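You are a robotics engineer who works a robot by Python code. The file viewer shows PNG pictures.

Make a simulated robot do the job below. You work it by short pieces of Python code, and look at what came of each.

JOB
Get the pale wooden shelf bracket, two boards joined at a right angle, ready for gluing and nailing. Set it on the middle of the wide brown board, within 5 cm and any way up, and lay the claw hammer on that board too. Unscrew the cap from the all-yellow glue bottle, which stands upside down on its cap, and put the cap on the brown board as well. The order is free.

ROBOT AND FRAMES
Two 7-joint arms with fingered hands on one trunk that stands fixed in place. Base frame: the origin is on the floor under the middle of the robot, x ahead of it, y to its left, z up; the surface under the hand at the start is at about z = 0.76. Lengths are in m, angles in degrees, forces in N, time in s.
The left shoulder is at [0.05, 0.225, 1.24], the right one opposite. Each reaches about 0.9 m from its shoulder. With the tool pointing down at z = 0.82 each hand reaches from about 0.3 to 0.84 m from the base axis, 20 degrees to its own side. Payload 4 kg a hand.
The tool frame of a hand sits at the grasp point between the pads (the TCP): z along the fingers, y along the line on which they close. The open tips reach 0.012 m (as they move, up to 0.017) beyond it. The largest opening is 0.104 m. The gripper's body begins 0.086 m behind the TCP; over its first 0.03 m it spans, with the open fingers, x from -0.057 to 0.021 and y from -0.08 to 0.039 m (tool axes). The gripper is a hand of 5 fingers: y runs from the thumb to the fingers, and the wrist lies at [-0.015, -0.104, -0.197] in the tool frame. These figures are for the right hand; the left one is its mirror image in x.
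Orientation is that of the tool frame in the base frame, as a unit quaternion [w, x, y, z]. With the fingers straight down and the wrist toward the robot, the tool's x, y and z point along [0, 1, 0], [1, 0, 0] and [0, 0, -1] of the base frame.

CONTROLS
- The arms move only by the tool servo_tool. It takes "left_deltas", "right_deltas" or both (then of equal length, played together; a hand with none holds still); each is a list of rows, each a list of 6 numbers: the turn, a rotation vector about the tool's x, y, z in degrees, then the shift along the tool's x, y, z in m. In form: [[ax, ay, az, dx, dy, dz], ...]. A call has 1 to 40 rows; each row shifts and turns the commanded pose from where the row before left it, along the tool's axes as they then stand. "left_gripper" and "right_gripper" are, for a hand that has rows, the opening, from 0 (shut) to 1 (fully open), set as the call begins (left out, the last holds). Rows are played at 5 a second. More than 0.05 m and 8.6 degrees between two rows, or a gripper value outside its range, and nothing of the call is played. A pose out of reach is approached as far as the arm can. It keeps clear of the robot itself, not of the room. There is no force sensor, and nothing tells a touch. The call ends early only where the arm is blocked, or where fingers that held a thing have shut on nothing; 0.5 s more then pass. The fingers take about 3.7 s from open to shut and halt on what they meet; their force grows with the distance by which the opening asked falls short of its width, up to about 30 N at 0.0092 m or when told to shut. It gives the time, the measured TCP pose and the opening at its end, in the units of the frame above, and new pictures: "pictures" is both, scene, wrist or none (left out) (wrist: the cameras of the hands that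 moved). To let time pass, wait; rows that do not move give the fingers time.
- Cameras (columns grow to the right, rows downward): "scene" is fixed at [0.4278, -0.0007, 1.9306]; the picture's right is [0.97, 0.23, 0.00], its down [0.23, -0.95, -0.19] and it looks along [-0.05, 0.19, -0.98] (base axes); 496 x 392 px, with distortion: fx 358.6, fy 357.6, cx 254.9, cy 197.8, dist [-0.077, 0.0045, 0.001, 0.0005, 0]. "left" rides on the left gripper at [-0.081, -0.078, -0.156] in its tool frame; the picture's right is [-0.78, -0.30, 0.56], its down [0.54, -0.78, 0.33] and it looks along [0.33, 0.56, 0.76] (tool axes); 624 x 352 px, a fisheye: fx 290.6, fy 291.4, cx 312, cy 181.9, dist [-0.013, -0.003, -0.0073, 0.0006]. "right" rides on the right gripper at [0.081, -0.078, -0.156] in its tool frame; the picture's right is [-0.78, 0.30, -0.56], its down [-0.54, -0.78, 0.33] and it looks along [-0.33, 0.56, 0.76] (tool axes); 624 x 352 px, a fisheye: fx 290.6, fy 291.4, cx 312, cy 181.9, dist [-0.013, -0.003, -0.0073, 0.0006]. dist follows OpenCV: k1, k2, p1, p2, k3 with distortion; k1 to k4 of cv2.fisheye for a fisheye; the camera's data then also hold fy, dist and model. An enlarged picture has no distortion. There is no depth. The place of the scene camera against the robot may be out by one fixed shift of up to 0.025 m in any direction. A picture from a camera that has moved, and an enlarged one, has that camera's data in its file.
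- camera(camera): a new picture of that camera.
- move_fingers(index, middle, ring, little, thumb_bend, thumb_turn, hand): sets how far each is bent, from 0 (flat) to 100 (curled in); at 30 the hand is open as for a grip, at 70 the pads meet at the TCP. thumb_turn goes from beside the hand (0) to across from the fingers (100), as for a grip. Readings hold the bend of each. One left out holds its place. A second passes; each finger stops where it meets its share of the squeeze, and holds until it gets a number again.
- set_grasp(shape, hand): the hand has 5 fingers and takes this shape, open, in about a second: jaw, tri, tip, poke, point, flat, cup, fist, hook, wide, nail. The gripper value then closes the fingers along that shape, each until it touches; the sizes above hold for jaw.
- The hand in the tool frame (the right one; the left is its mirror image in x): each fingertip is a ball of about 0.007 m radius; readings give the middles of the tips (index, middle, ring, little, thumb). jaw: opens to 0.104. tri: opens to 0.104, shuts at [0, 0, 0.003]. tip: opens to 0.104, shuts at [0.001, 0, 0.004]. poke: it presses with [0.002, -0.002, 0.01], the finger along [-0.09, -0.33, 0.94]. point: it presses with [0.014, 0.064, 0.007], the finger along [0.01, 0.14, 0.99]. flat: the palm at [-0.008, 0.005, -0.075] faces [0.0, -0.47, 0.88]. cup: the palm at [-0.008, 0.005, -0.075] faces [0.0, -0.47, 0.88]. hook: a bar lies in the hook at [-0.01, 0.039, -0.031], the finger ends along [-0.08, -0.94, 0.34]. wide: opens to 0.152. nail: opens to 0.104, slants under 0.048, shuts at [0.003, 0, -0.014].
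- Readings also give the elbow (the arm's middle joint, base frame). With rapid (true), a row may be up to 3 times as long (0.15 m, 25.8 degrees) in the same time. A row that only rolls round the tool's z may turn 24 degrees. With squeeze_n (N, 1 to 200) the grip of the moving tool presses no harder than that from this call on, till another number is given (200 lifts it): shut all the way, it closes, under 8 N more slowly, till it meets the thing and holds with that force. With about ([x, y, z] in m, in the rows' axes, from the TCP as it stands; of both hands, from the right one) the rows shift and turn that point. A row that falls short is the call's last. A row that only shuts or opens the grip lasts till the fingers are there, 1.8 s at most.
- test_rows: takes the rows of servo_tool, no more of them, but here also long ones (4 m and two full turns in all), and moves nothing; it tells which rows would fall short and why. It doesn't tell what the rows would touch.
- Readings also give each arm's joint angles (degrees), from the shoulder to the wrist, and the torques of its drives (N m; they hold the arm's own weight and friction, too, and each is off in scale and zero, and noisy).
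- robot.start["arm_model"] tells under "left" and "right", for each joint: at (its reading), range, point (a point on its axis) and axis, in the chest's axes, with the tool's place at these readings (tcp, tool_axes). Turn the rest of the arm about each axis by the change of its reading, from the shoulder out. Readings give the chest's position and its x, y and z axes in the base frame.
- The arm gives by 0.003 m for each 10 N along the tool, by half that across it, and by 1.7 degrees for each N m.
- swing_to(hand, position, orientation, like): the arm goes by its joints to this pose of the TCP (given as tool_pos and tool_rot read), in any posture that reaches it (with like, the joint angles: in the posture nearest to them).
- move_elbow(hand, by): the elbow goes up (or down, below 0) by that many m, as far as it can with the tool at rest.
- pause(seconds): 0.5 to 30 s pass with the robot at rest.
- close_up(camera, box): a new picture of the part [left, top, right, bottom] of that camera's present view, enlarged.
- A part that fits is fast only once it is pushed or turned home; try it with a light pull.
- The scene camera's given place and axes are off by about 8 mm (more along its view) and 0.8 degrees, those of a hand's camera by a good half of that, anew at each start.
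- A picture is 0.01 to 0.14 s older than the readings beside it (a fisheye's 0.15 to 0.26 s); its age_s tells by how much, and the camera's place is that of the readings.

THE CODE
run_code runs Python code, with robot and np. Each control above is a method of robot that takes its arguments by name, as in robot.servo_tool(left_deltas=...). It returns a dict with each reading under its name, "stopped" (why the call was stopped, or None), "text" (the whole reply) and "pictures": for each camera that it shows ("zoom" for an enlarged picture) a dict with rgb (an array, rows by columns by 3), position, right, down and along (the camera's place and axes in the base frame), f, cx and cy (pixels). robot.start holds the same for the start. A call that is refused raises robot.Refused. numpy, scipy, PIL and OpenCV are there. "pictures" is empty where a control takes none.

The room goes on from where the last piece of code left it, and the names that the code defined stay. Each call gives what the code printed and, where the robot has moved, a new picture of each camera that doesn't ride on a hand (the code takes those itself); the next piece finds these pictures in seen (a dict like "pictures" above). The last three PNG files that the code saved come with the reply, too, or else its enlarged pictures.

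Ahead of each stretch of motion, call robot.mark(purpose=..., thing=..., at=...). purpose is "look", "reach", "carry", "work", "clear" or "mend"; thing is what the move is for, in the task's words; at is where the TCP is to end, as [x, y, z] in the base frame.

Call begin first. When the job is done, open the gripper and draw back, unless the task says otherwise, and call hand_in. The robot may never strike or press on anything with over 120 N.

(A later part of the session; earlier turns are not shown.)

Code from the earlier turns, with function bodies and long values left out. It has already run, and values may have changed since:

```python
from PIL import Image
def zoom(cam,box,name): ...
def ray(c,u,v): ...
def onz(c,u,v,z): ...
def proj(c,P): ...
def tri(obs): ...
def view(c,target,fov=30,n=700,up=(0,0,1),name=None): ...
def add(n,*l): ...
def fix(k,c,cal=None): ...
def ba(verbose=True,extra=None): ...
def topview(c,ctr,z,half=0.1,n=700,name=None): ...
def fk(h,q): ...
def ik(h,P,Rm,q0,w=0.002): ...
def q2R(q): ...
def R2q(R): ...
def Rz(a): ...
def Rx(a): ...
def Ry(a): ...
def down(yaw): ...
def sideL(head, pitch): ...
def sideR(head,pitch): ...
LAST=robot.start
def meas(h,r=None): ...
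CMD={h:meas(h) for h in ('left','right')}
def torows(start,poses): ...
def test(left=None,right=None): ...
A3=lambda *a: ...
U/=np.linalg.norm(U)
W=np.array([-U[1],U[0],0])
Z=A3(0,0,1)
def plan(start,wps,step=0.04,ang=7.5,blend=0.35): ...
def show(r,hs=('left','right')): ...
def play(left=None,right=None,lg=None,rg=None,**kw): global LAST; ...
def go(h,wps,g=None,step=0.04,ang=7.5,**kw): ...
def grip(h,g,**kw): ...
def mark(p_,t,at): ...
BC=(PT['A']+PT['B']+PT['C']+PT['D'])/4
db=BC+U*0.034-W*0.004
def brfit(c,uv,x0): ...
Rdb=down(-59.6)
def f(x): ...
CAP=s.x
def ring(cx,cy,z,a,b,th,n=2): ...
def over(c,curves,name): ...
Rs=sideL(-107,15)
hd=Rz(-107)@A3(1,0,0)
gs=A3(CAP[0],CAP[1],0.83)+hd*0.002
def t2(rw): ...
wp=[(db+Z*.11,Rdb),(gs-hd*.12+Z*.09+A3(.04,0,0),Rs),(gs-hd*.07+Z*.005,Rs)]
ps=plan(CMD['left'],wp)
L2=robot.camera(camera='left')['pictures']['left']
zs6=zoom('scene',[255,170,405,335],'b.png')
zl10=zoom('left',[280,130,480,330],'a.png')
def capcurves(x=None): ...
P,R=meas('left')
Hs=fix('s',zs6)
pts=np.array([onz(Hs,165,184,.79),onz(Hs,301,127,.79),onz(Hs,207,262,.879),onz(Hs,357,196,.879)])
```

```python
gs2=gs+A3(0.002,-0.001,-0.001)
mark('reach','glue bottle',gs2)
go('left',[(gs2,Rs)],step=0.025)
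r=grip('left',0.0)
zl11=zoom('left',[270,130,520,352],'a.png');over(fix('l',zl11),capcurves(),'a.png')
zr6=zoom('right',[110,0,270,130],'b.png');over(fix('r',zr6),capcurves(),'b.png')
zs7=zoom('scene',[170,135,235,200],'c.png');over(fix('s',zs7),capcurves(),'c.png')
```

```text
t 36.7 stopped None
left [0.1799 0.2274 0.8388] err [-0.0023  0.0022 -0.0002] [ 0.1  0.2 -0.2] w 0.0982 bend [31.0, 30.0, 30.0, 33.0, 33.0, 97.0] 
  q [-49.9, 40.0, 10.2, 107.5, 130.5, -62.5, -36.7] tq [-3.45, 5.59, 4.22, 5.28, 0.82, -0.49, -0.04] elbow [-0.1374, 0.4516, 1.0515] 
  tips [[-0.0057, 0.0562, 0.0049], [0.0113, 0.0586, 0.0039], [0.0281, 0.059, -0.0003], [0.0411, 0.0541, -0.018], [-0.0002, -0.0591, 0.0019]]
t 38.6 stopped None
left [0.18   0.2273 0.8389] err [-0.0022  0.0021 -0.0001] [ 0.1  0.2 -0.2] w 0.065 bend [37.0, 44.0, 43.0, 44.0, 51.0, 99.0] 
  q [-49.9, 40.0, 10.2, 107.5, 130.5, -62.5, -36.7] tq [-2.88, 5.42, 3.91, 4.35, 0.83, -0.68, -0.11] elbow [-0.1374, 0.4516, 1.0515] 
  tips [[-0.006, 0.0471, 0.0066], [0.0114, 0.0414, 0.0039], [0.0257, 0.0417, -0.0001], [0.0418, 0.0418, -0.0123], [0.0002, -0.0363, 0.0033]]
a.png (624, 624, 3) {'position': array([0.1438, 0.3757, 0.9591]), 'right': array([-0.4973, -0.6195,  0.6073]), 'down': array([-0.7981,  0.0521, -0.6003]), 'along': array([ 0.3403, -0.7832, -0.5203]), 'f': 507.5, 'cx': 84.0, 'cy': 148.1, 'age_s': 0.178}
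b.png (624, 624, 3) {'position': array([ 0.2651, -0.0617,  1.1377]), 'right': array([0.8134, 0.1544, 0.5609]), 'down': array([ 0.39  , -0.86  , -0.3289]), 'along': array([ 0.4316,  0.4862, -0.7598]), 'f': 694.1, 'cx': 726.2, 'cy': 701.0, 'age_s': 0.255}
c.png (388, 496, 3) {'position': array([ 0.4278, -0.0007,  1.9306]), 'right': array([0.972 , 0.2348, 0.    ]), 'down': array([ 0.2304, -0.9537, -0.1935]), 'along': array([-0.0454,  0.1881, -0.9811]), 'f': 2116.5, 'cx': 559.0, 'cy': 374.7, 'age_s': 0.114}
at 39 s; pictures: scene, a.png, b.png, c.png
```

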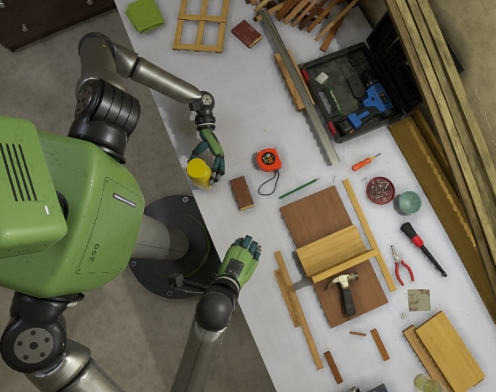

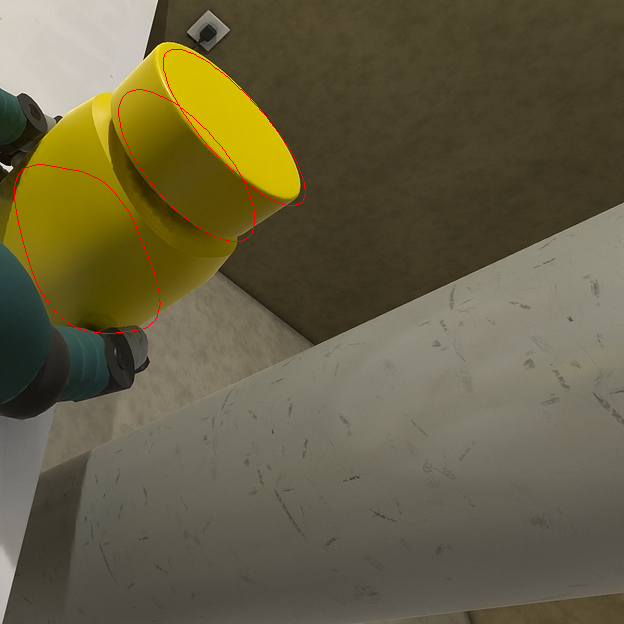

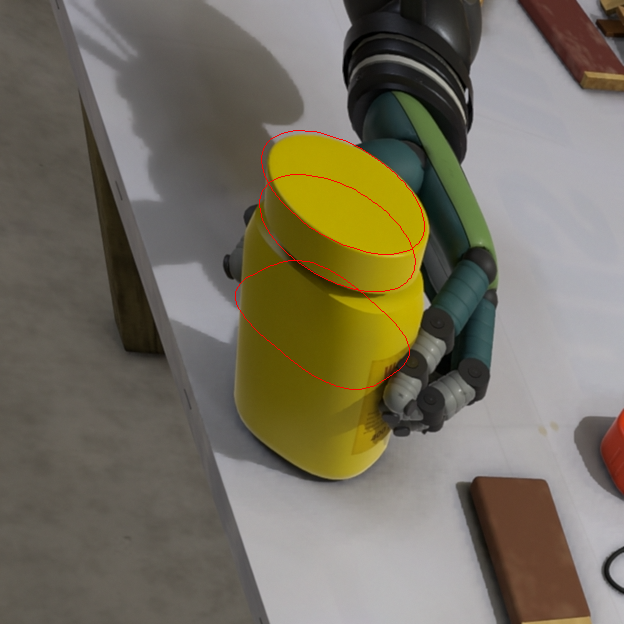

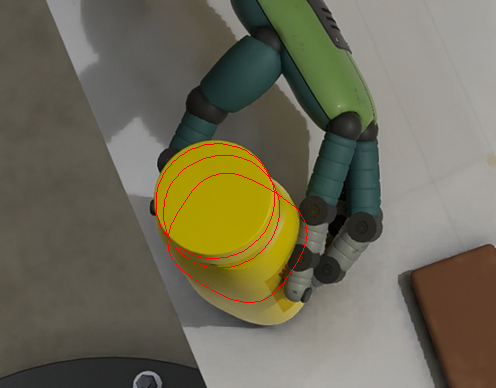

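```python
CAP[0]+=0.002;CAP[1]-=0.0007
CC=A3(CAP[0],CAP[1],0.905)
def oncap(a,dz=0,off=0.005): R=down(a); return (CC+R[:,0]*off+Z*dz,R)
test(right=[oncap(72,.045),oncap(72)]+[oncap(a) for a in range(80,196,5)]);
mark('reach','cap of the glue bottle',oncap(72)[0])
go('right',[oncap(72,.045)],g=0.8)
zr7=zoom('right',[200,120,400,320],'a.png');over(fix('r',zr7),capcurves(),'a.png')
zl12=zoom('left',[300,80,560,340],'b.png');over(fix('l',zl12),capcurves(),'b.png')
P,R=meas('right');T_=np.array(LAST['right_fingertips'])@R.T+P;print(proj(fix('l',zl12),T_),proj(fix('r',zr7),T_))
```

```text
right hand would fall short: row 1, 2, 25, 26 (row 1: the arm would meet the robot's body; short by 0.014 m and 0.0 degrees; no clear posture reaches the last pose from here; it does with the tool turned by [8.0, 13.0, 0.0] degrees about the base axes)
right fingertips at the last pose, as now bent (base frame): [[0.133, 0.204, 0.901], [0.13, 0.221, 0.901], [0.125, 0.237, 0.905], [0.122, 0.252, 0.922], [0.237, 0.238, 0.902]]
t 40.7 stopped None
right [0.1833 0.2224 0.9514] err [ 0.0053 -0.0066  0.0014] [-0.3  0.1  0.2] w 0.0829 bend [38.0, 38.0, 38.0, 41.0, 39.0, 98.0] 
  q [52.0, -9.4, -89.9, 120.2, 31.2, -88.3, 45.6] tq [9.25, -6.26, 6.88, 3.63, -0.83, 1.0, 0.0] elbow [0.3217, -0.151, 1.0277] 
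  tips [[0.006, 0.0486, 0.0042], [-0.0113, 0.0487, 0.0044], [-0.0276, 0.0496, 0.0], [-0.0417, 0.0462, -0.0135], [0.0005, -0.0502, 0.0028]]
a.png (624, 624, 3) {'position': array([0.084 , 0.1735, 1.1088]), 'right': array([0.8299, 0.0446, 0.5561]), 'down': array([ 0.2696, -0.9047, -0.3297]), 'along': array([ 0.4884,  0.4236, -0.7629]), 'f': 793.2, 'cx': 352.9, 'cy': 185.2, 'age_s': 0.245}
b.png (624, 624, 3) {'position': array([0.1439, 0.3757, 0.9591]), 'right': array([-0.4978, -0.6189,  0.6075]), 'down': array([-0.7979,  0.0522, -0.6005]), 'along': array([ 0.34  , -0.7837, -0.5198]), 'f': 422.3, 'cx': 19.3, 'cy': 229.3, 'age_s': 0.201}
[[162.04    79.2783]
 [130.4951  41.7533]
 [115.3023  -3.8636]
 [136.4256 -62.6141]
 [291.1394 171.8681]] [[368.6764 165.5949]
 [415.5088 197.6844]
 [468.338  219.3747]
 [534.8572 239.8857]
 [263.7051 537.4786]]
at 41 s; pictures: scene, a.png, b.png
```

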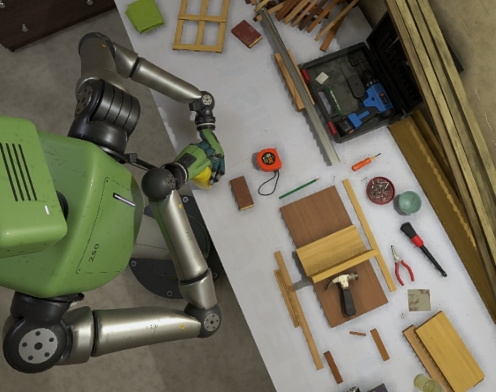

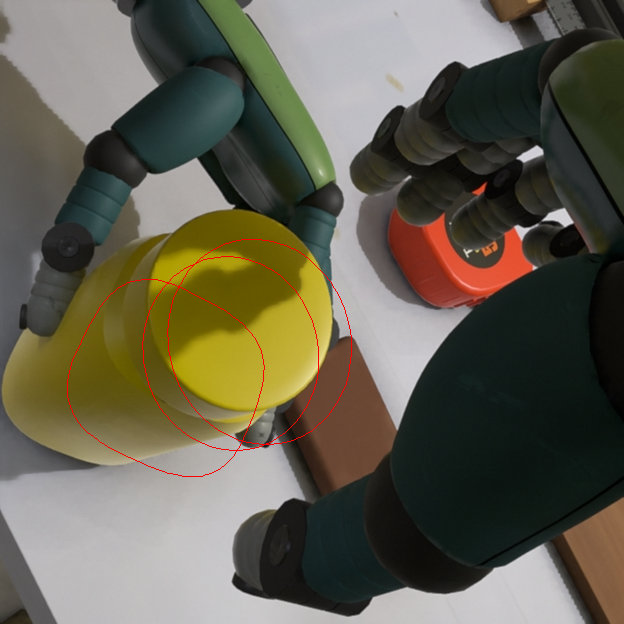

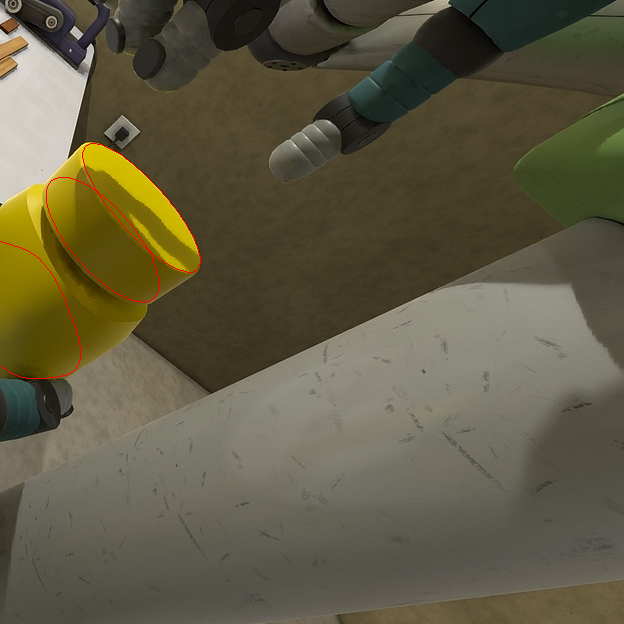

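```python
print(LAST['text'])
r=robot.test_rows(right_deltas=[[0,0,0,0,0,0]]);print(r['text']);print(T_)
zr7=zoom('right',[200,120,400,320],'a.png');over(fix('r',zr7),capcurves(),'a.png')
zl12=zoom('left',[300,60,540,300],'b.png');over(fix('l',zl12),capcurves(),'b.png')
print(proj(fix('l',zl12),T_))
```

```text
clock: 40.7
left_tool_pos: [0.18, 0.2272, 0.839]
left_tool_rot: [0.361, 0.638, 0.471, -0.491]
left_grip_width: 0.0627
left_shape: jaw
left_bend: [37.0, 44.0, 43.0, 45.0, 55.0, 99.0]
left_fingertips: [[-0.006, 0.0471, 0.0066], [0.0114, 0.0414, 0.0039], [0.0283, 0.0425, 0.0002], [0.0419, 0.0416, -0.0117], [-0.0014, -0.0362, 0.0034]]
left_joint angles: [-49.9, 40.0, 10.2, 107.5, 130.6, -62.6, -36.7]
left_joint torques: [-3.51, 5.59, 4.22, 4.75, 0.77, -0.43, -0.03]
left_elbow: [-0.1374, 0.4516, 1.0515]
right_tool_pos: [0.1833, 0.2224, 0.9514]
right_tool_rot: [0.0, 0.155, 0.988, -0.003]
right_grip_width: 0.0829
right_shape: jaw
right_bend: [38.0, 38.0, 38.0, 41.0, 39.0, 98.0]
right_fingertips: [[0.006, 0.0486, 0.0042], [-0.0113, 0.0487, 0.0044], [-0.0276, 0.0496, 0.0], [-0.0417, 0.0462, -0.0135], [0.0005, -0.0502, 0.0028]]
right_joint angles: [52.0, -9.4, -89.9, 120.2, 31.2, -88.3, 45.6]
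right_joint torques: [9.25, -6.26, 6.88, 3.63, -0.83, 1.0, 0.0]
right_elbow: [0.3217, -0.151, 1.0277]
right hand out of reach, approached as far as the arm can: row 9 (row 9: the arm would meet the robot's body; short by 0.011 m and 0.0 degrees)
right joints allow a turn about the tool's z of: [0.0, -110.0]
chest position: [0.0004, 0.0006, 1.2396]
chest axes: [[1.0, 0.0, -0.0001], [0.0, 1.0, 0.0001], [0.0001, -0.0001, 1.0]]
every row is in reach
right fingertips at the last pose, as now bent (base frame): [[0.194, 0.269, 0.947], [0.21, 0.264, 0.947], [0.226, 0.259, 0.951], [0.239, 0.252, 0.965], [0.169, 0.173, 0.948]]
[[0.1925 0.2705 0.9469]
 [0.209  0.2653 0.9467]
 [0.2248 0.2612 0.9511]
 [0.2372 0.2537 0.9647]
 [0.1674 0.1747 0.9489]]
a.png (624, 624, 3) {'position': array([0.084 , 0.1735, 1.1088]), 'right': array([0.8299, 0.0446, 0.5561]), 'down': array([ 0.2696, -0.9047, -0.3297]), 'along': array([ 0.4884,  0.4236, -0.7629]), 'f': 793.2, 'cx': 352.9, 'cy': 185.2, 'age_s': 0.245}
b.png (624, 624, 3) {'position': array([0.1439, 0.3757, 0.9591]), 'right': array([-0.4978, -0.6189,  0.6075]), 'down': array([-0.7979,  0.0522, -0.6005]), 'along': array([ 0.34  , -0.7837, -0.5198]), 'f': 531.9, 'cx': 25.3, 'cy': 317.8, 'age_s': 0.201}
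[[205.0855 128.843 ]
 [165.3537  81.5791]
 [146.2179  24.1232]
 [172.8234 -49.8749]
 [367.6902 245.4627]]
at 41 s; pictures: scene, a.png, b.png
```

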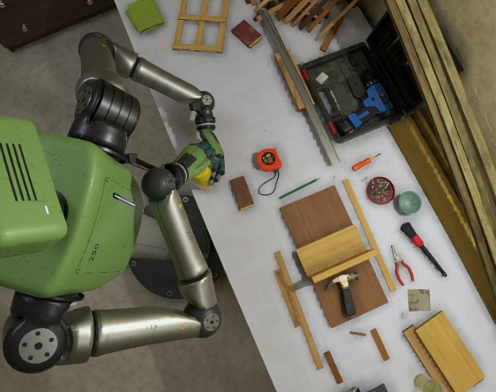

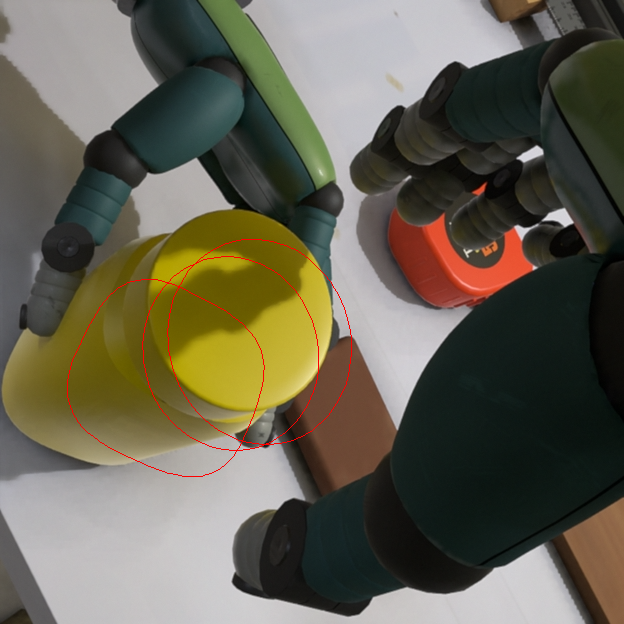

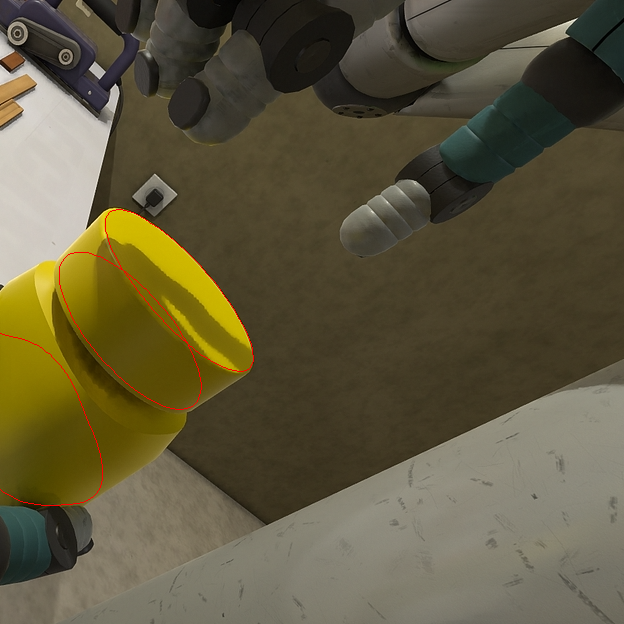

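```python
LAST=robot.pause(seconds=0.5);show(LAST)
P,R=meas('right');T_=np.array(LAST['right_fingertips'])@R.T+P
zr7=zoom('right',[200,120,400,320],'a.png');over(fix('r',zr7),capcurves(),'a.png')
zl12=zoom('left',[300,60,540,300],'b.png');over(fix('l',zl12),capcurves(),'b.png')
print(proj(fix('l',zl12),T_))
```

```text
t 41.2 stopped None
left [0.1799 0.2275 0.8389] err [-0.0023  0.0023 -0.0001] [-0.   0.1 -0.2] w 0.0627 bend [37.0, 44.0, 43.0, 45.0, 55.0, 99.0] 
  q [-49.9, 40.0, 10.2, 107.5, 130.6, -62.6, -36.7] tq [-3.06, 5.46, 4.1, 4.77, 0.73, -0.5, -0.08] elbow [-0.1374, 0.4516, 1.0515] 
  tips [[-0.006, 0.0471, 0.0066], [0.0114, 0.0414, 0.0039], [0.0283, 0.0425, 0.0002], [0.0419, 0.0416, -0.0117], [-0.0001, -0.0359, 0.0031]]
right [0.1835 0.2223 0.9514] err [ 0.0055 -0.0067  0.0014] [-0.1  0.   0.2] w 0.0829 bend [38.0, 38.0, 38.0, 41.0, 39.0, 98.0] 
  q [52.0, -9.3, -89.9, 120.3, 31.2, -88.1, 45.5] tq [9.46, -6.44, 7.08, 3.54, -0.74, 1.0, -0.05] elbow [0.3205, -0.1483, 1.0303] 
  tips [[0.006, 0.0486, 0.0042], [-0.0113, 0.0487, 0.0044], [-0.0276, 0.0496, 0.0], [-0.0417, 0.0462, -0.0135], [0.0005, -0.0502, 0.0028]]
a.png (624, 624, 3) {'position': array([0.0829, 0.1724, 1.1082]), 'right': array([0.8301, 0.044 , 0.5559]), 'down': array([ 0.2697, -0.9042, -0.3312]), 'along': array([ 0.4881,  0.4249, -0.7624]), 'f': 793.2, 'cx': 352.9, 'cy': 185.2, 'age_s': 0.252}
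b.png (624, 624, 3) {'position': array([0.1437, 0.3759, 0.959 ]), 'right': array([-0.4974, -0.619 ,  0.6077]), 'down': array([-0.798 ,  0.0517, -0.6004]), 'along': array([ 0.3403, -0.7836, -0.5197]), 'f': 531.9, 'cx': 25.3, 'cy': 317.8, 'age_s': 0.175}
[[205.6791 126.7848]
 [165.9582  79.8395]
 [146.8753  22.6582]
 [173.4893 -50.9036]
 [366.7123 245.0587]]
at 41 s; pictures: scene, a.png, b.png
```

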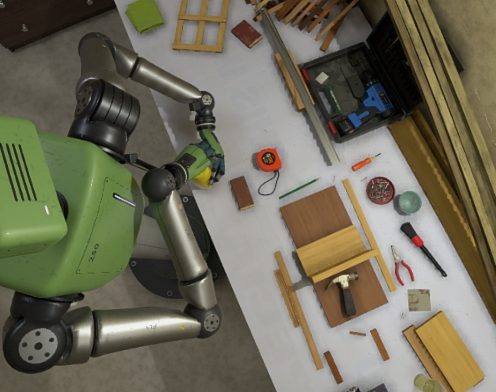

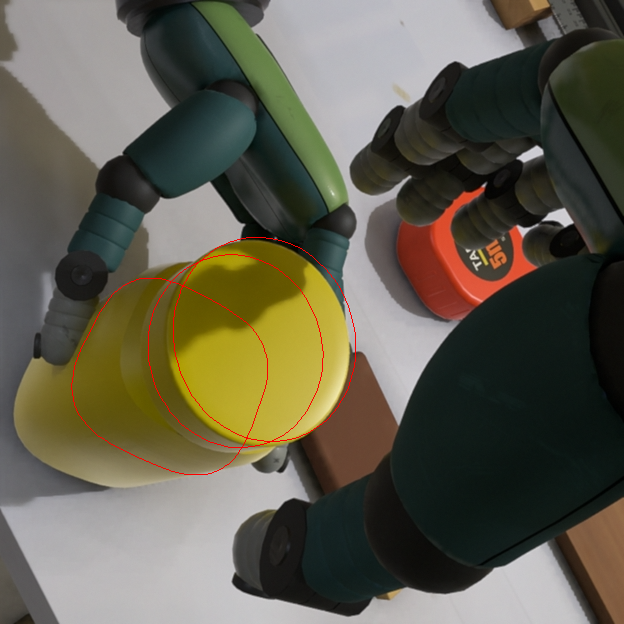

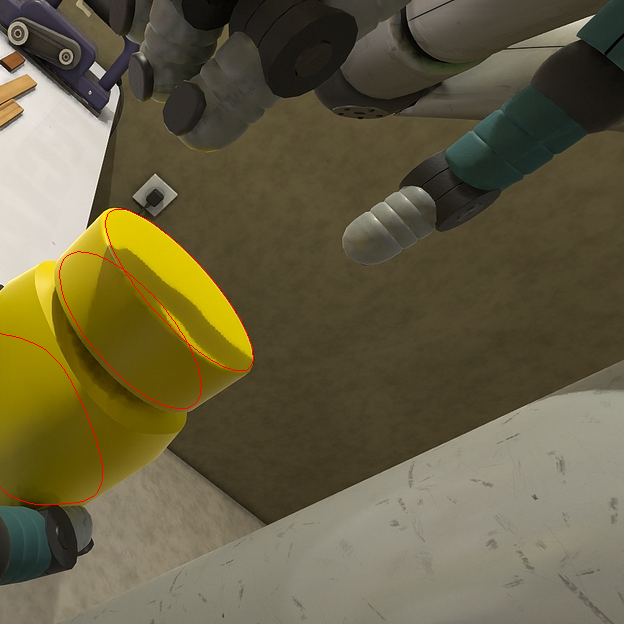

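```python
def resync(h):
    r=robot.test_rows(**{h+'_deltas':[[0]*6]});t=np.array(r[h+' fingertips at the last pose, as now bent (base frame)'])
    R=CMD[h][1];d=t-np.array(LAST[h+'_fingertips'])@R.T;print('cmd was',CMD[h][0],'is',d.mean(0),d.std(0));CMD[h]=(d.mean(0),R)
resync('right')
CC=A3(0.1825,0.2262,0.9045)
for a0 in (74,77,80):
    ps=plan(CMD['right'],[oncap(a0,.025),oncap(a0)],step=0.02)
    print(a0,len(ps));test(right=ps+[oncap(a) for a in range(85,196,5)]);
```

```text
cmd was [0.178 0.229 0.95 ] is [0.1847 0.2208 0.9512] [0.0003 0.0003 0.0003]
74 4
right hand would fall short: row 1, 2, 3, 4, 26, 27 (row 1: the arm would meet the robot's body; short by 0.006 m and 0.0 degrees; no clear posture reaches the last pose from here; it does with the tool turned by [7.0, 13.0, 0.0] degrees about the base axes)
right fingertips at the last pose, as now bent (base frame): [[0.137, 0.203, 0.9], [0.133, 0.22, 0.9], [0.128, 0.236, 0.904], [0.128, 0.25, 0.918], [0.231, 0.235, 0.901]]
77 4
right hand would fall short: row 26, 27 (row 26: the arm would meet the robot's body; short by 0.0 m and 5.0 degrees; no clear posture reaches the last pose from here; it does with the tool turned by [7.0, 13.0, 0.0] degrees about the base axes)
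right fingertips at the last pose, as now bent (base frame): [[0.137, 0.203, 0.9], [0.133, 0.22, 0.9], [0.128, 0.236, 0.904], [0.128, 0.25, 0.918], [0.231, 0.235, 0.901]]
80 4
right hand would fall short: row 26, 27 (row 26: the arm would meet the robot's body; short by 0.0 m and 5.0 degrees; no clear posture reaches the last pose from here; it does with the tool turned by [7.0, 13.0, 0.0] degrees about the base axes)
right fingertips at the last pose, as now bent (base frame): [[0.137, 0.203, 0.901], [0.133, 0.22, 0.901], [0.128, 0.236, 0.905], [0.128, 0.25, 0.919], [0.231, 0.235, 0.902]]
at 41 s; pictures: scene
```

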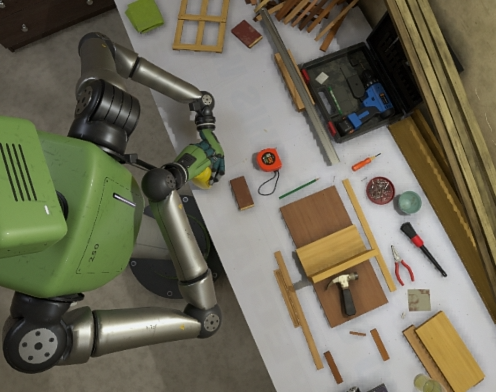

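```python
def shortmsg(r):
    for l in r['text'].split('\n'):
        if 'reach' in l or 'short' in l or 'block' in l or 'allow' in l: print('  >>',l)
mark('reach','cap of the glue bottle',oncap(78)[0])
shortmsg(go('right',[oncap(78,.025),oncap(78)],step=0.02))
shortmsg(grip('right',0.0));show(LAST,['left'])
def look():
    global zr7,zl12,zs7
    zr7=zoom('right',[190,100,430,340],'a.png');zl12=zoom('left',[270,120,520,352],'b.png');zs7=zoom('scene',[160,125,250,215],'c.png')
    over(fix('l',zl12),capcurves()[:2],'b.png')
def zoom(cam,box,name):
    z=robot.close_up(camera=cam,box=box)['pictures']['zoom'];Image.fromarray(z['rgb']).save(name);return z
look()
```

```text
t 42.4 stopped None
right [0.1766 0.227  0.9033] err [-0.001  -0.0002 -0.0012] [-0.2 -0.1  0.1] w 0.0829 bend [38.0, 38.0, 38.0, 41.0, 39.0, 98.0] 
  q [46.7, -6.6, -93.3, 116.3, 28.3, -80.2, 37.0] tq [8.82, -7.15, 6.39, 4.2, -0.73, 1.09, 0.05] elbow [0.2962, -0.1658, 1.0019] 
  tips [[0.006, 0.0486, 0.0042], [-0.0113, 0.0487, 0.0044], [-0.0276, 0.0496, 0.0], [-0.0417, 0.0462, -0.0135], [0.0005, -0.0502, 0.0028]]
  >> right joints allow a turn about the tool's z of: [0.0, -100.0]
t 44.5 stopped None
right [0.1765 0.2266 0.9032] err [-0.0011 -0.0006 -0.0013] [-0.1 -0.1  0.2] w 0.0454 bend [50.0, 48.0, 53.0, 46.0, 56.0, 100.0] 
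  q [46.7, -6.6, -93.3, 116.3, 28.4, -80.3, 37.0] tq [9.81, -8.19, 7.2, 3.73, -0.73, 1.29, -0.01] elbow [0.3003, -0.1665, 1.0034] 
  tips [[0.0063, 0.033, 0.0045], [-0.0116, 0.0358, 0.0035], [-0.028, 0.0287, 0.0004], [-0.042, 0.0399, -0.0121], [-0.0004, -0.0291, 0.0033]]
  >> right joints allow a turn about the tool's z of: [0.0, -100.0]
t 44.5 stopped None
left [0.1798 0.2276 0.8389] err [-0.0024  0.0024 -0.0001] [ 0.1  0.2 -0.2] w 0.0631 bend [37.0, 43.0, 43.0, 45.0, 55.0, 99.0] 
  q [-49.9, 40.0, 10.2, 107.5, 130.5, -62.6, -36.7] tq [-2.62, 6.08, 3.81, 5.13, 0.87, -0.51, -0.06] elbow [-0.1374, 0.4516, 1.0515] 
  tips [[-0.006, 0.0471, 0.0066], [0.0115, 0.042, 0.0041], [0.0283, 0.0425, 0.0002], [0.0419, 0.0416, -0.0117], [-0.0014, -0.0353, 0.0028]]
at 44 s; pictures: scene, a.png, c.png, b.png
```

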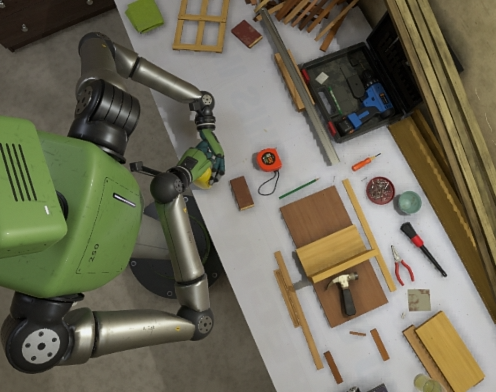

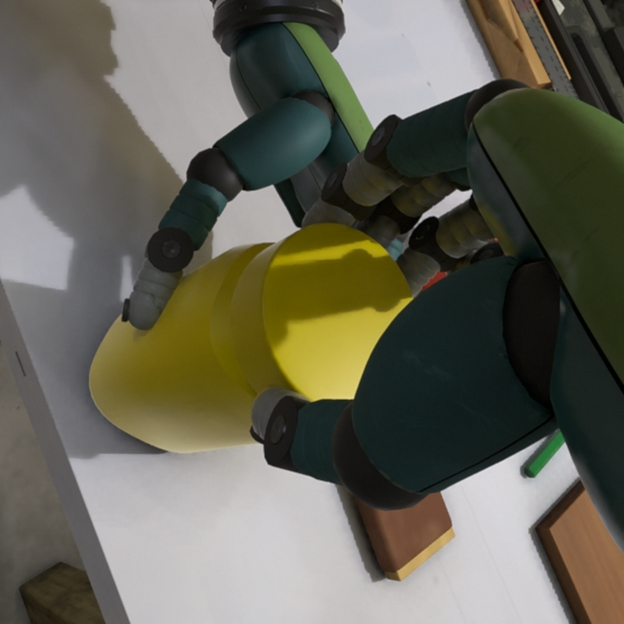

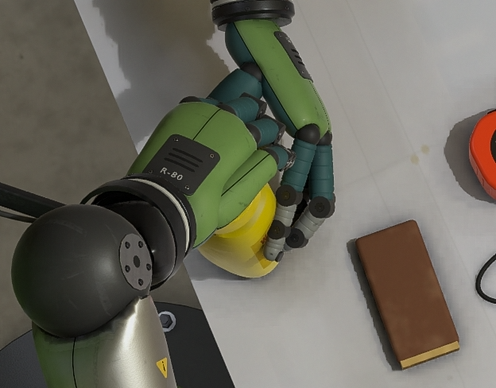

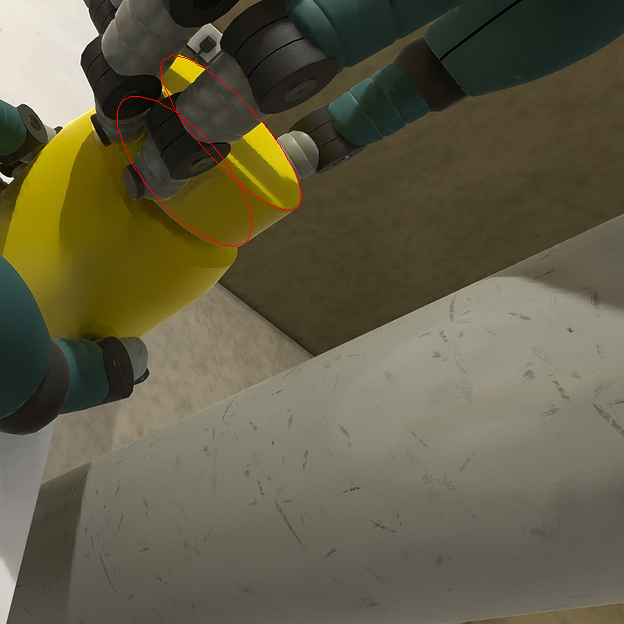

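```python
mark('work','cap of the glue bottle',oncap(182,.0015)[0])
shortmsg(play(right=[oncap(a,(a-78)/104*.0015) for a in (82,89,97,105,113)]));show(LAST,['left']);look()
```

```text
t 46.1 stopped None
right [0.1795 0.2245 0.904 ] err [ 0.0016  0.0003 -0.001 ] [ 0.1  0.  -1.7] w 0.0437 bend [49.0, 49.0, 55.0, 49.0, 55.0, 97.0] 
  q [55.8, -4.8, -92.2, 109.8, 57.4, -64.6, 0.5] tq [10.1, -8.59, 8.07, 5.31, 1.05, 2.08, -0.59] elbow [0.3373, -0.1754, 1.0467] 
  tips [[0.0038, 0.0338, 0.0033], [-0.0133, 0.0342, 0.0046], [-0.0284, 0.027, 0.0002], [-0.0416, 0.0364, -0.0113], [0.0088, -0.0286, 0.0033]]
  >> right joints allow a turn about the tool's z of: [30.0, -60.0]
t 46.1 stopped None
left [0.1794 0.2272 0.8386] err [-0.0028  0.002  -0.0004] [-0.1  0.   1.5] w 0.0609 bend [37.0, 44.0, 44.0, 45.0, 55.0, 99.0] 
  q [-50.9, 38.9, 10.9, 107.9, 130.7, -61.7, -37.2] tq [-2.04, 6.55, 4.21, 5.27, 0.71, -0.91, -0.08] elbow [-0.1456, 0.4475, 1.0573] 
  tips [[-0.006, 0.0471, 0.0066], [0.0109, 0.0414, 0.0041], [0.0283, 0.0425, 0.0002], [0.0419, 0.0416, -0.0117], [-0.0021, -0.0357, 0.003]]
at 46 s; pictures: scene, a.png, c.png, b.png
```

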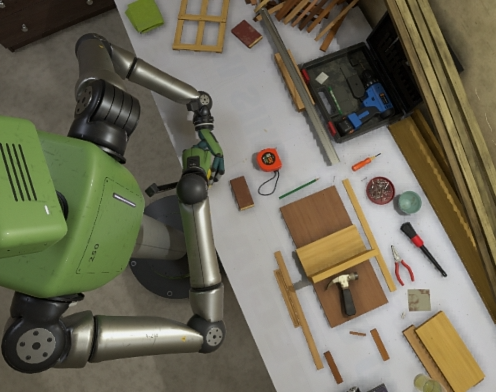

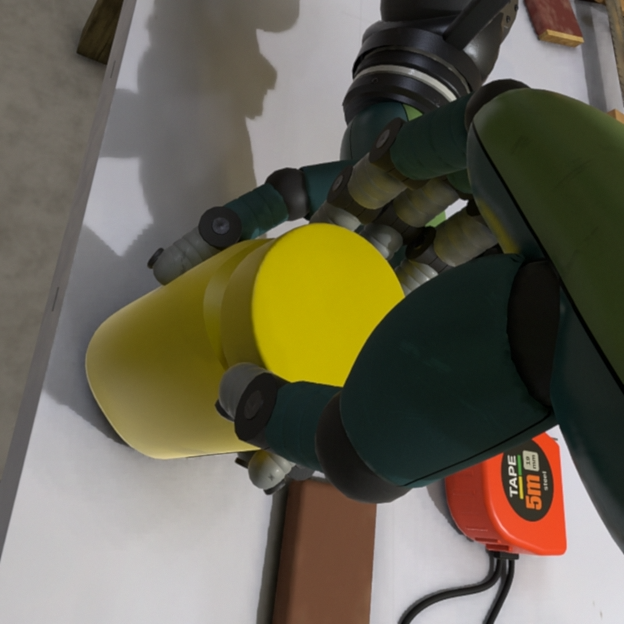

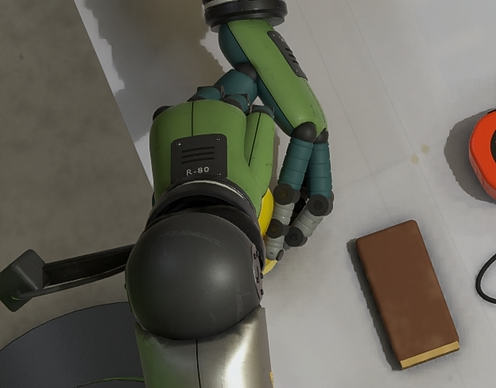

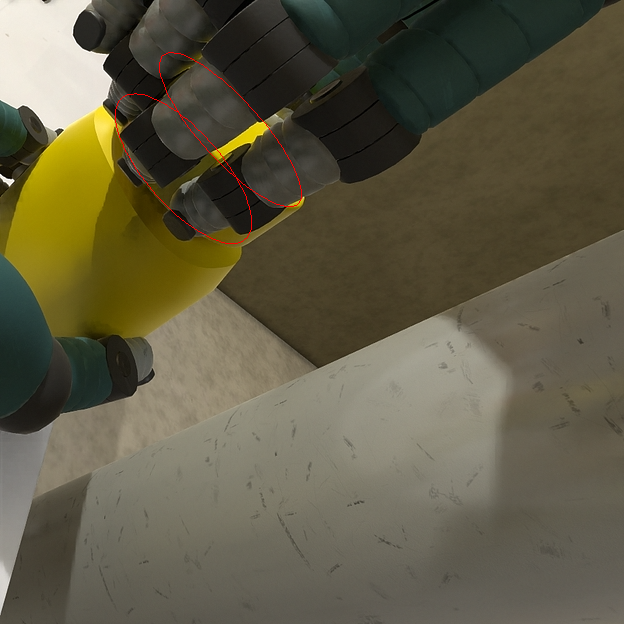

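```python
def basecheck():
    ims=[topview(c,CAP[:2],0.766,0.06,500) for c in (fix('r',zr6),fix('r',zr7),fix('s',zs7))]
    Image.fromarray(np.hstack(ims)).save('d.png')
basecheck()
```

```text
at 46 s; pictures: d.png
```

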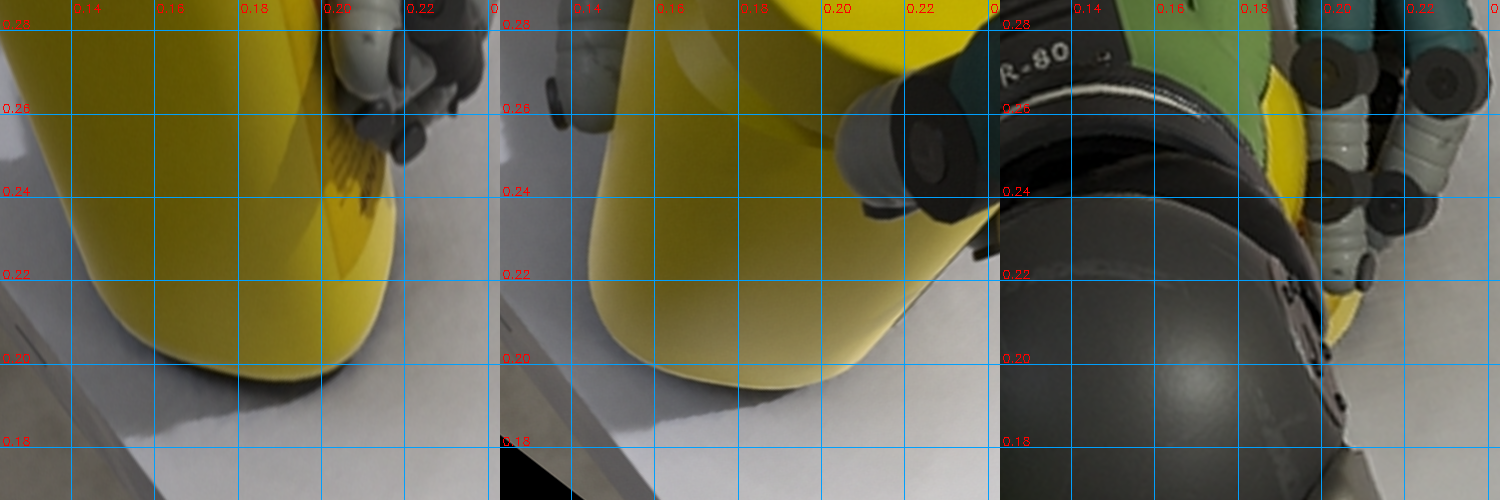

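```python
ps=[oncap(a,(a-78)/104*.0015) for a in (119,127,135,143,151,159,167,175,181)]
r=robot.test_rows(right_deltas=torows(CMD['right'],ps));print(r['text'][:200])
if 'every row' in r['text']:
    shortmsg(play(right=ps));show(LAST,['left']);look()
```

```text
every row is in reach
right fingertips at the last pose, as now bent (base frame): [[0.148, 0.216, 0.902], [0.148, 0.233, 0.902], [0.155, 0.249, 0.906], [0.145, 0.262, 0.918], [0.21, 0.214, 0.903]]
t 48.2 stopped None
right [0.1822 0.2216 0.905 ] err [-0.0004  0.0004 -0.001 ] [ 0.  -0.2 -0. ] w 0.0431 bend [51.0, 49.0, 54.0, 49.0, 55.0, 100.0] 
  q [62.8, -19.5, -92.3, 82.6, 99.8, -86.2, -79.2] tq [11.37, -8.67, 9.03, 3.63, 2.27, 0.33, 0.0] elbow [0.3401, -0.0902, 1.0924] 
  tips [[0.006, 0.0311, 0.0036], [-0.0109, 0.034, 0.0045], [-0.0286, 0.028, 0.0002], [-0.0416, 0.0364, -0.0113], [0.0001, -0.0299, 0.0034]]
  >> right joints allow a turn about the tool's z of: [100.0, 0.0]
t 48.2 stopped None
left [0.1787 0.2284 0.8391] err [-0.0035  0.0032  0.0001] [-0.   0.2 -0.1] w 0.0618 bend [37.0, 43.0, 43.0, 45.0, 55.0, 100.0] 
  q [-50.2, 39.9, 10.3, 107.7, 130.5, -62.4, -36.8] tq [-2.28, 5.66, 4.38, 4.35, 0.72, 0.16, -0.06] elbow [-0.1407, 0.454, 1.0531] 
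  tips [[-0.006, 0.0471, 0.0066], [0.0103, 0.0419, 0.0038], [0.0283, 0.0425, 0.0002], [0.0419, 0.0416, -0.0117], [-0.0001, -0.036, 0.003]]
at 48 s; pictures: scene, a.png, c.png, b.png
```

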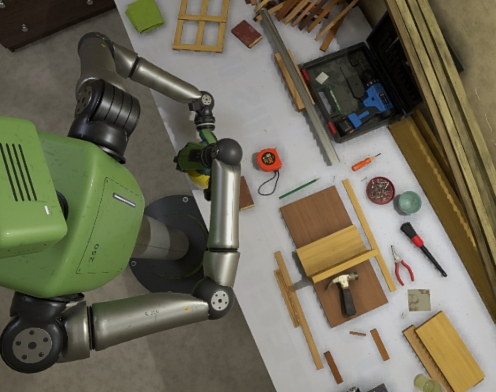

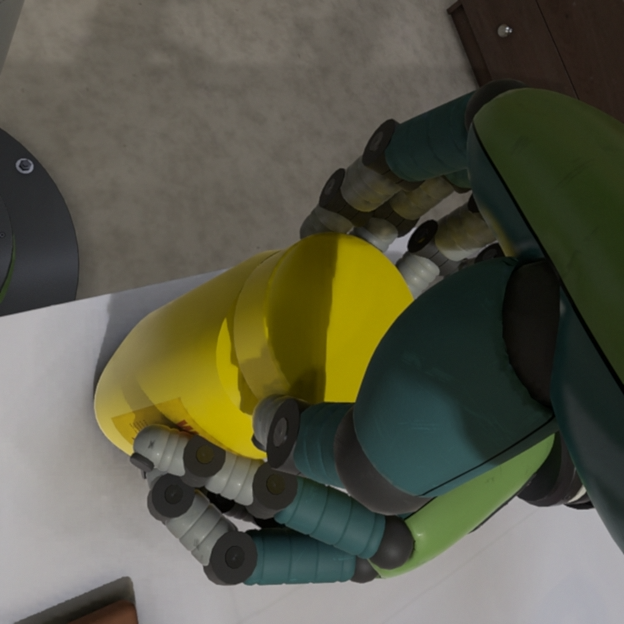

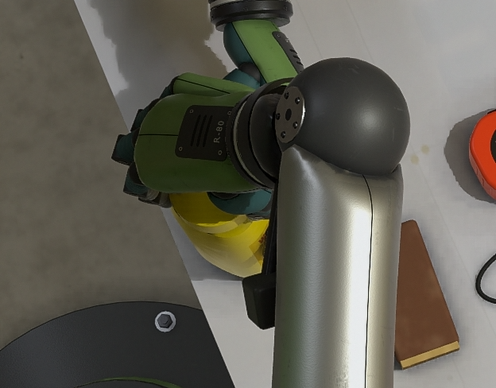

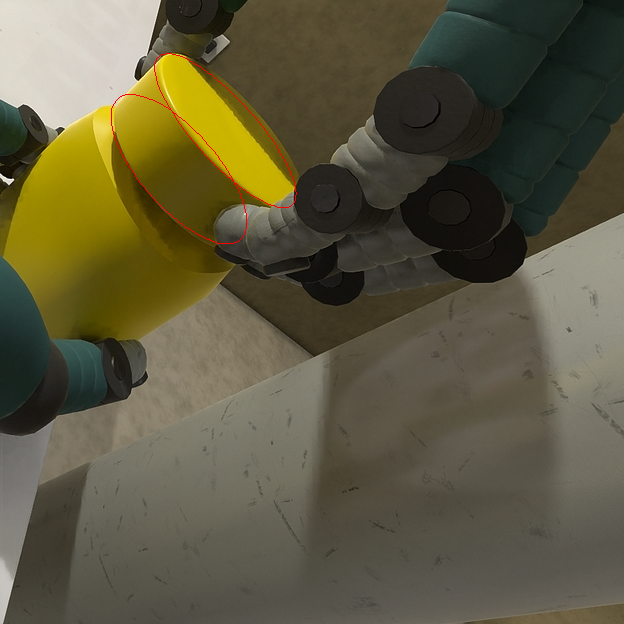

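```python
def rollback(a1,a0,dz):
    global LAST
    w=np.array([.5,1,1,1,1,1,1,.6]);w=w/w.sum()*(a1-a0)
    r=robot.test_rows(right_deltas=torows(CMD['right'],[oncap(a,dz) for a in a1-np.cumsum(w)]));assert 'every row' in r['text'],r['text']
    r=robot.servo_tool(right_deltas=[[0]*6]*4+[[0,0,float(a),0,0,0] for a in w],right_gripper=0.72,about=[-0.005,0,0])
    LAST=r;CMD['right']=oncap(a0,dz);show(r,['right']);shortmsg(r);assert not r['stopped'] and 'short by' not in r['text']
def stroke(a0,a1,z0,z1):
    w=np.array([.7]+[1]*11+[.8]);s=np.cumsum(w)/w.sum()
    ps=[oncap(a0+(a1-a0)*t,z0+(z1-z0)*t) for t in s]
    r=robot.test_rows(right_deltas=torows(CMD['right'],ps));assert 'every row' in r['text'],r['text']
    shortmsg(play(right=ps));show(LAST,['left'])
mark('work','cap of the glue bottle',oncap(78,.0015)[0])
rollback(181,78,.0015)
grip('right',0.0)
mark('work','cap of the glue bottle',oncap(181,.003)[0])
stroke(78,181,.0015,.003);look()
```

```text
t 51.9 stopped None
right [0.1766 0.2269 0.9062] err [-0.001  -0.0003  0.0002] [-0.2  0.4 -0.1] w 0.0757 bend [41.0, 41.0, 42.0, 41.0, 41.0, 99.0] 
  q [46.2, -6.8, -92.6, 116.5, 28.4, -81.0, 36.9] tq [9.56, -8.3, 6.56, 4.25, -0.49, 0.88, -0.02] elbow [0.2991, -0.1642, 1.0011] 
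  tips [[0.0054, 0.0456, 0.0039], [-0.0112, 0.0436, 0.004], [-0.0276, 0.0446, 0.0018], [-0.0424, 0.0463, -0.0141], [-0.0003, -0.0463, 0.0028]]
  >> right joints allow a turn about the tool's z of: [0.0, -100.0]
t 53.8 stopped None
right [0.1766 0.2269 0.906 ] err [-0.001  -0.0003  0.    ] [-0.2  0.3  0.1] w 0.045 bend [50.0, 48.0, 54.0, 55.0, 55.0, 100.0] 
  q [46.3, -6.8, -92.7, 116.5, 28.5, -80.8, 36.6] tq [9.34, -7.59, 7.29, 4.12, -0.49, 1.24, -0.01] elbow [0.2991, -0.1642, 1.0011] 
  tips [[0.0061, 0.0333, 0.0042], [-0.0124, 0.0347, 0.0048], [-0.0284, 0.0281, 0.0001], [-0.0428, 0.0295, -0.0124], [0.0009, -0.0283, 0.0018]]
t 56.9 stopped None
right [0.1843 0.2221 0.9066] err [ 0.0017  0.0009 -0.0009] [-0.1  0.2 -0. ] w 0.0438 bend [51.0, 49.0, 55.0, 55.0, 55.0, 100.0] 
  q [61.7, -19.7, -91.1, 82.2, 99.1, -87.7, -79.2] tq [10.92, -8.86, 7.13, 3.49, 1.82, 0.38, -0.02] elbow [0.3342, -0.0884, 1.0857] 
  tips [[0.0061, 0.0324, 0.0041], [-0.0121, 0.0334, 0.0043], [-0.0284, 0.0281, 0.0001], [-0.0428, 0.0295, -0.0124], [-0.0006, -0.0303, 0.0029]]
  >> right joints allow a turn about the tool's z of: [100.0, 0.0]
t 56.9 stopped None
left [0.1788 0.2272 0.8385] err [-0.0034  0.002  -0.0005] [ 0.1 -0.2 -0.1] w 0.0619 bend [36.0, 43.0, 43.0, 45.0, 55.0, 100.0] 
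  q [-50.2, 39.8, 10.4, 107.7, 130.4, -62.4, -37.0] tq [-2.52, 5.53, 4.37, 4.78, 0.97, 0.07, 0.07] elbow [-0.1409, 0.4531, 1.0531] 
  tips [[-0.0056, 0.046, 0.0055], [0.0105, 0.0426, 0.0048], [0.0279, 0.0423, 0.0015], [0.0419, 0.0416, -0.0117], [-0.0001, -0.036, 0.003]]
at 57 s; pictures: scene, a.png, c.png, b.png
```

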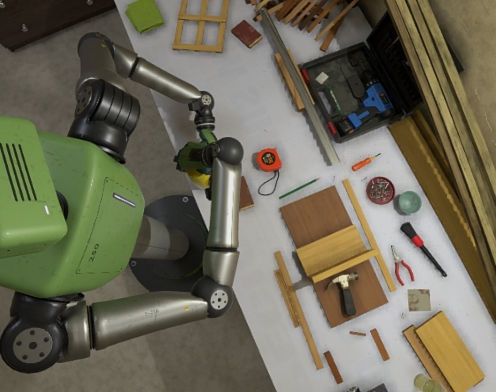

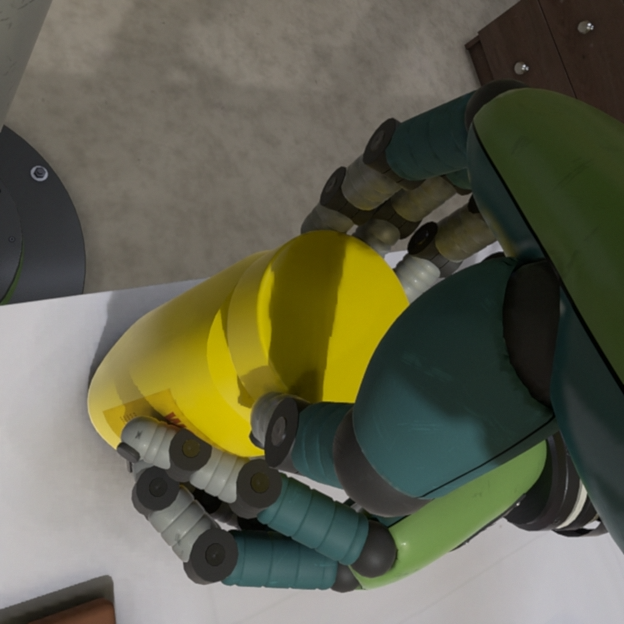

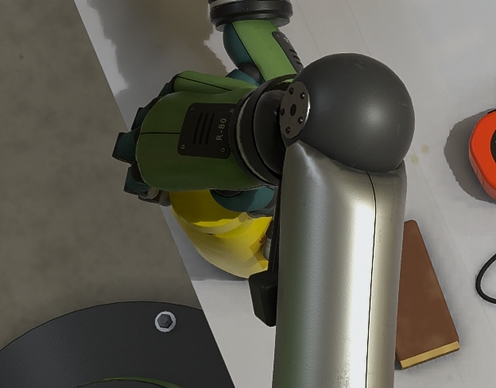

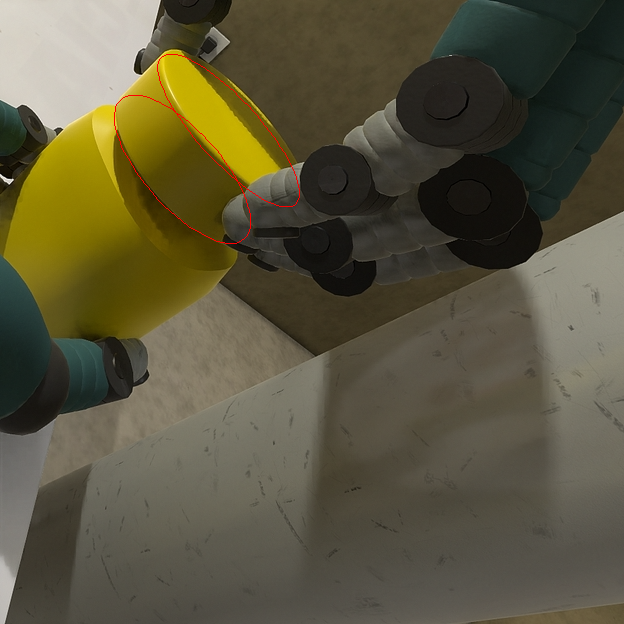

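```python
mark('work','cap of the glue bottle',oncap(78,.003)[0])
rollback(181,78,.003)
grip('right',0.0)
mark('work','cap of the glue bottle',oncap(181,.008)[0])
w=np.array([.7]+[1]*11+[.8]);s=np.cumsum(w)/w.sum()
ps=[oncap(78+103*t,.003+.0015*t) for t in s]+[oncap(181,.008)]
r=robot.test_rows(right_deltas=torows(CMD['right'],ps));assert 'every row' in r['text'],r['text']
shortmsg(play(right=ps));show(LAST,['left']);look()
```

```text
t 60.6 stopped None
right [0.1772 0.2269 0.9096] err [-0.0004 -0.0003  0.0021] [ 0.3 -0.  -0.2] w 0.0757 bend [41.0, 41.0, 42.0, 44.0, 41.0, 99.0] 
  q [45.4, -6.4, -92.1, 117.1, 27.7, -81.2, 35.9] tq [8.73, -7.45, 6.35, 4.21, -0.66, 1.16, -0.07] elbow [0.2977, -0.1688, 0.9972] 
  tips [[0.0063, 0.0451, 0.0031], [-0.0106, 0.0443, 0.0045], [-0.0283, 0.0454, 0.0], [-0.0412, 0.0428, -0.013], [0.0003, -0.0461, 0.0031]]
  >> right joints allow a turn about the tool's z of: [0.0, -100.0]
t 62.5 stopped None
right [0.1769 0.2277 0.9074] err [-0.0007  0.0005 -0.0001] [ 0.3 -0.   0.4] w 0.0455 bend [49.0, 48.0, 54.0, 46.0, 55.0, 100.0] 
  q [45.5, -6.4, -92.2, 117.0, 27.9, -81.1, 35.7] tq [9.07, -7.79, 7.19, 4.08, -0.63, 1.07, 0.0] elbow [0.2977, -0.1688, 0.9972] 
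  tips [[0.0063, 0.0337, 0.0043], [-0.011, 0.0357, 0.0042], [-0.028, 0.029, -0.0003], [-0.0432, 0.0403, -0.0117], [0.0014, -0.0278, 0.0029]]
t 65.6 stopped None
right [0.1836 0.2221 0.9132] err [0.001  0.0009 0.0007] [0.2 0.5 0.1] w 0.0443 bend [50.0, 48.0, 54.0, 47.0, 55.0, 100.0] 
  q [61.5, -19.8, -90.2, 82.5, 98.8, -88.4, -78.9] tq [10.67, -8.29, 8.21, 3.18, 1.35, 0.31, 0.05] elbow [0.3336, -0.0843, 1.085] 
  tips [[0.0069, 0.033, 0.0037], [-0.0106, 0.0354, 0.0033], [-0.028, 0.029, -0.0003], [-0.0426, 0.0385, -0.0127], [-0.0005, -0.0289, 0.0034]]
  >> right joints allow a turn about the tool's z of: [100.0, 0.0]
t 65.6 stopped None
left [0.1789 0.2273 0.8384] err [-0.0033  0.0021 -0.0006] [ 0.1  0.1 -0.3] w 0.0618 bend [36.0, 43.0, 43.0, 45.0, 55.0, 100.0] 
  q [-50.1, 39.9, 10.3, 107.7, 130.4, -62.5, -36.8] tq [-2.2, 6.25, 4.21, 4.89, 0.97, -0.02, -0.02] elbow [-0.1435, 0.4556, 1.0547] 
  tips [[-0.0058, 0.0466, 0.0062], [0.0105, 0.0426, 0.0048], [0.0277, 0.042, 0.0019], [0.0419, 0.0416, -0.0117], [-0.0002, -0.0362, 0.0022]]
at 66 s; pictures: scene, a.png, c.png, b.png
```

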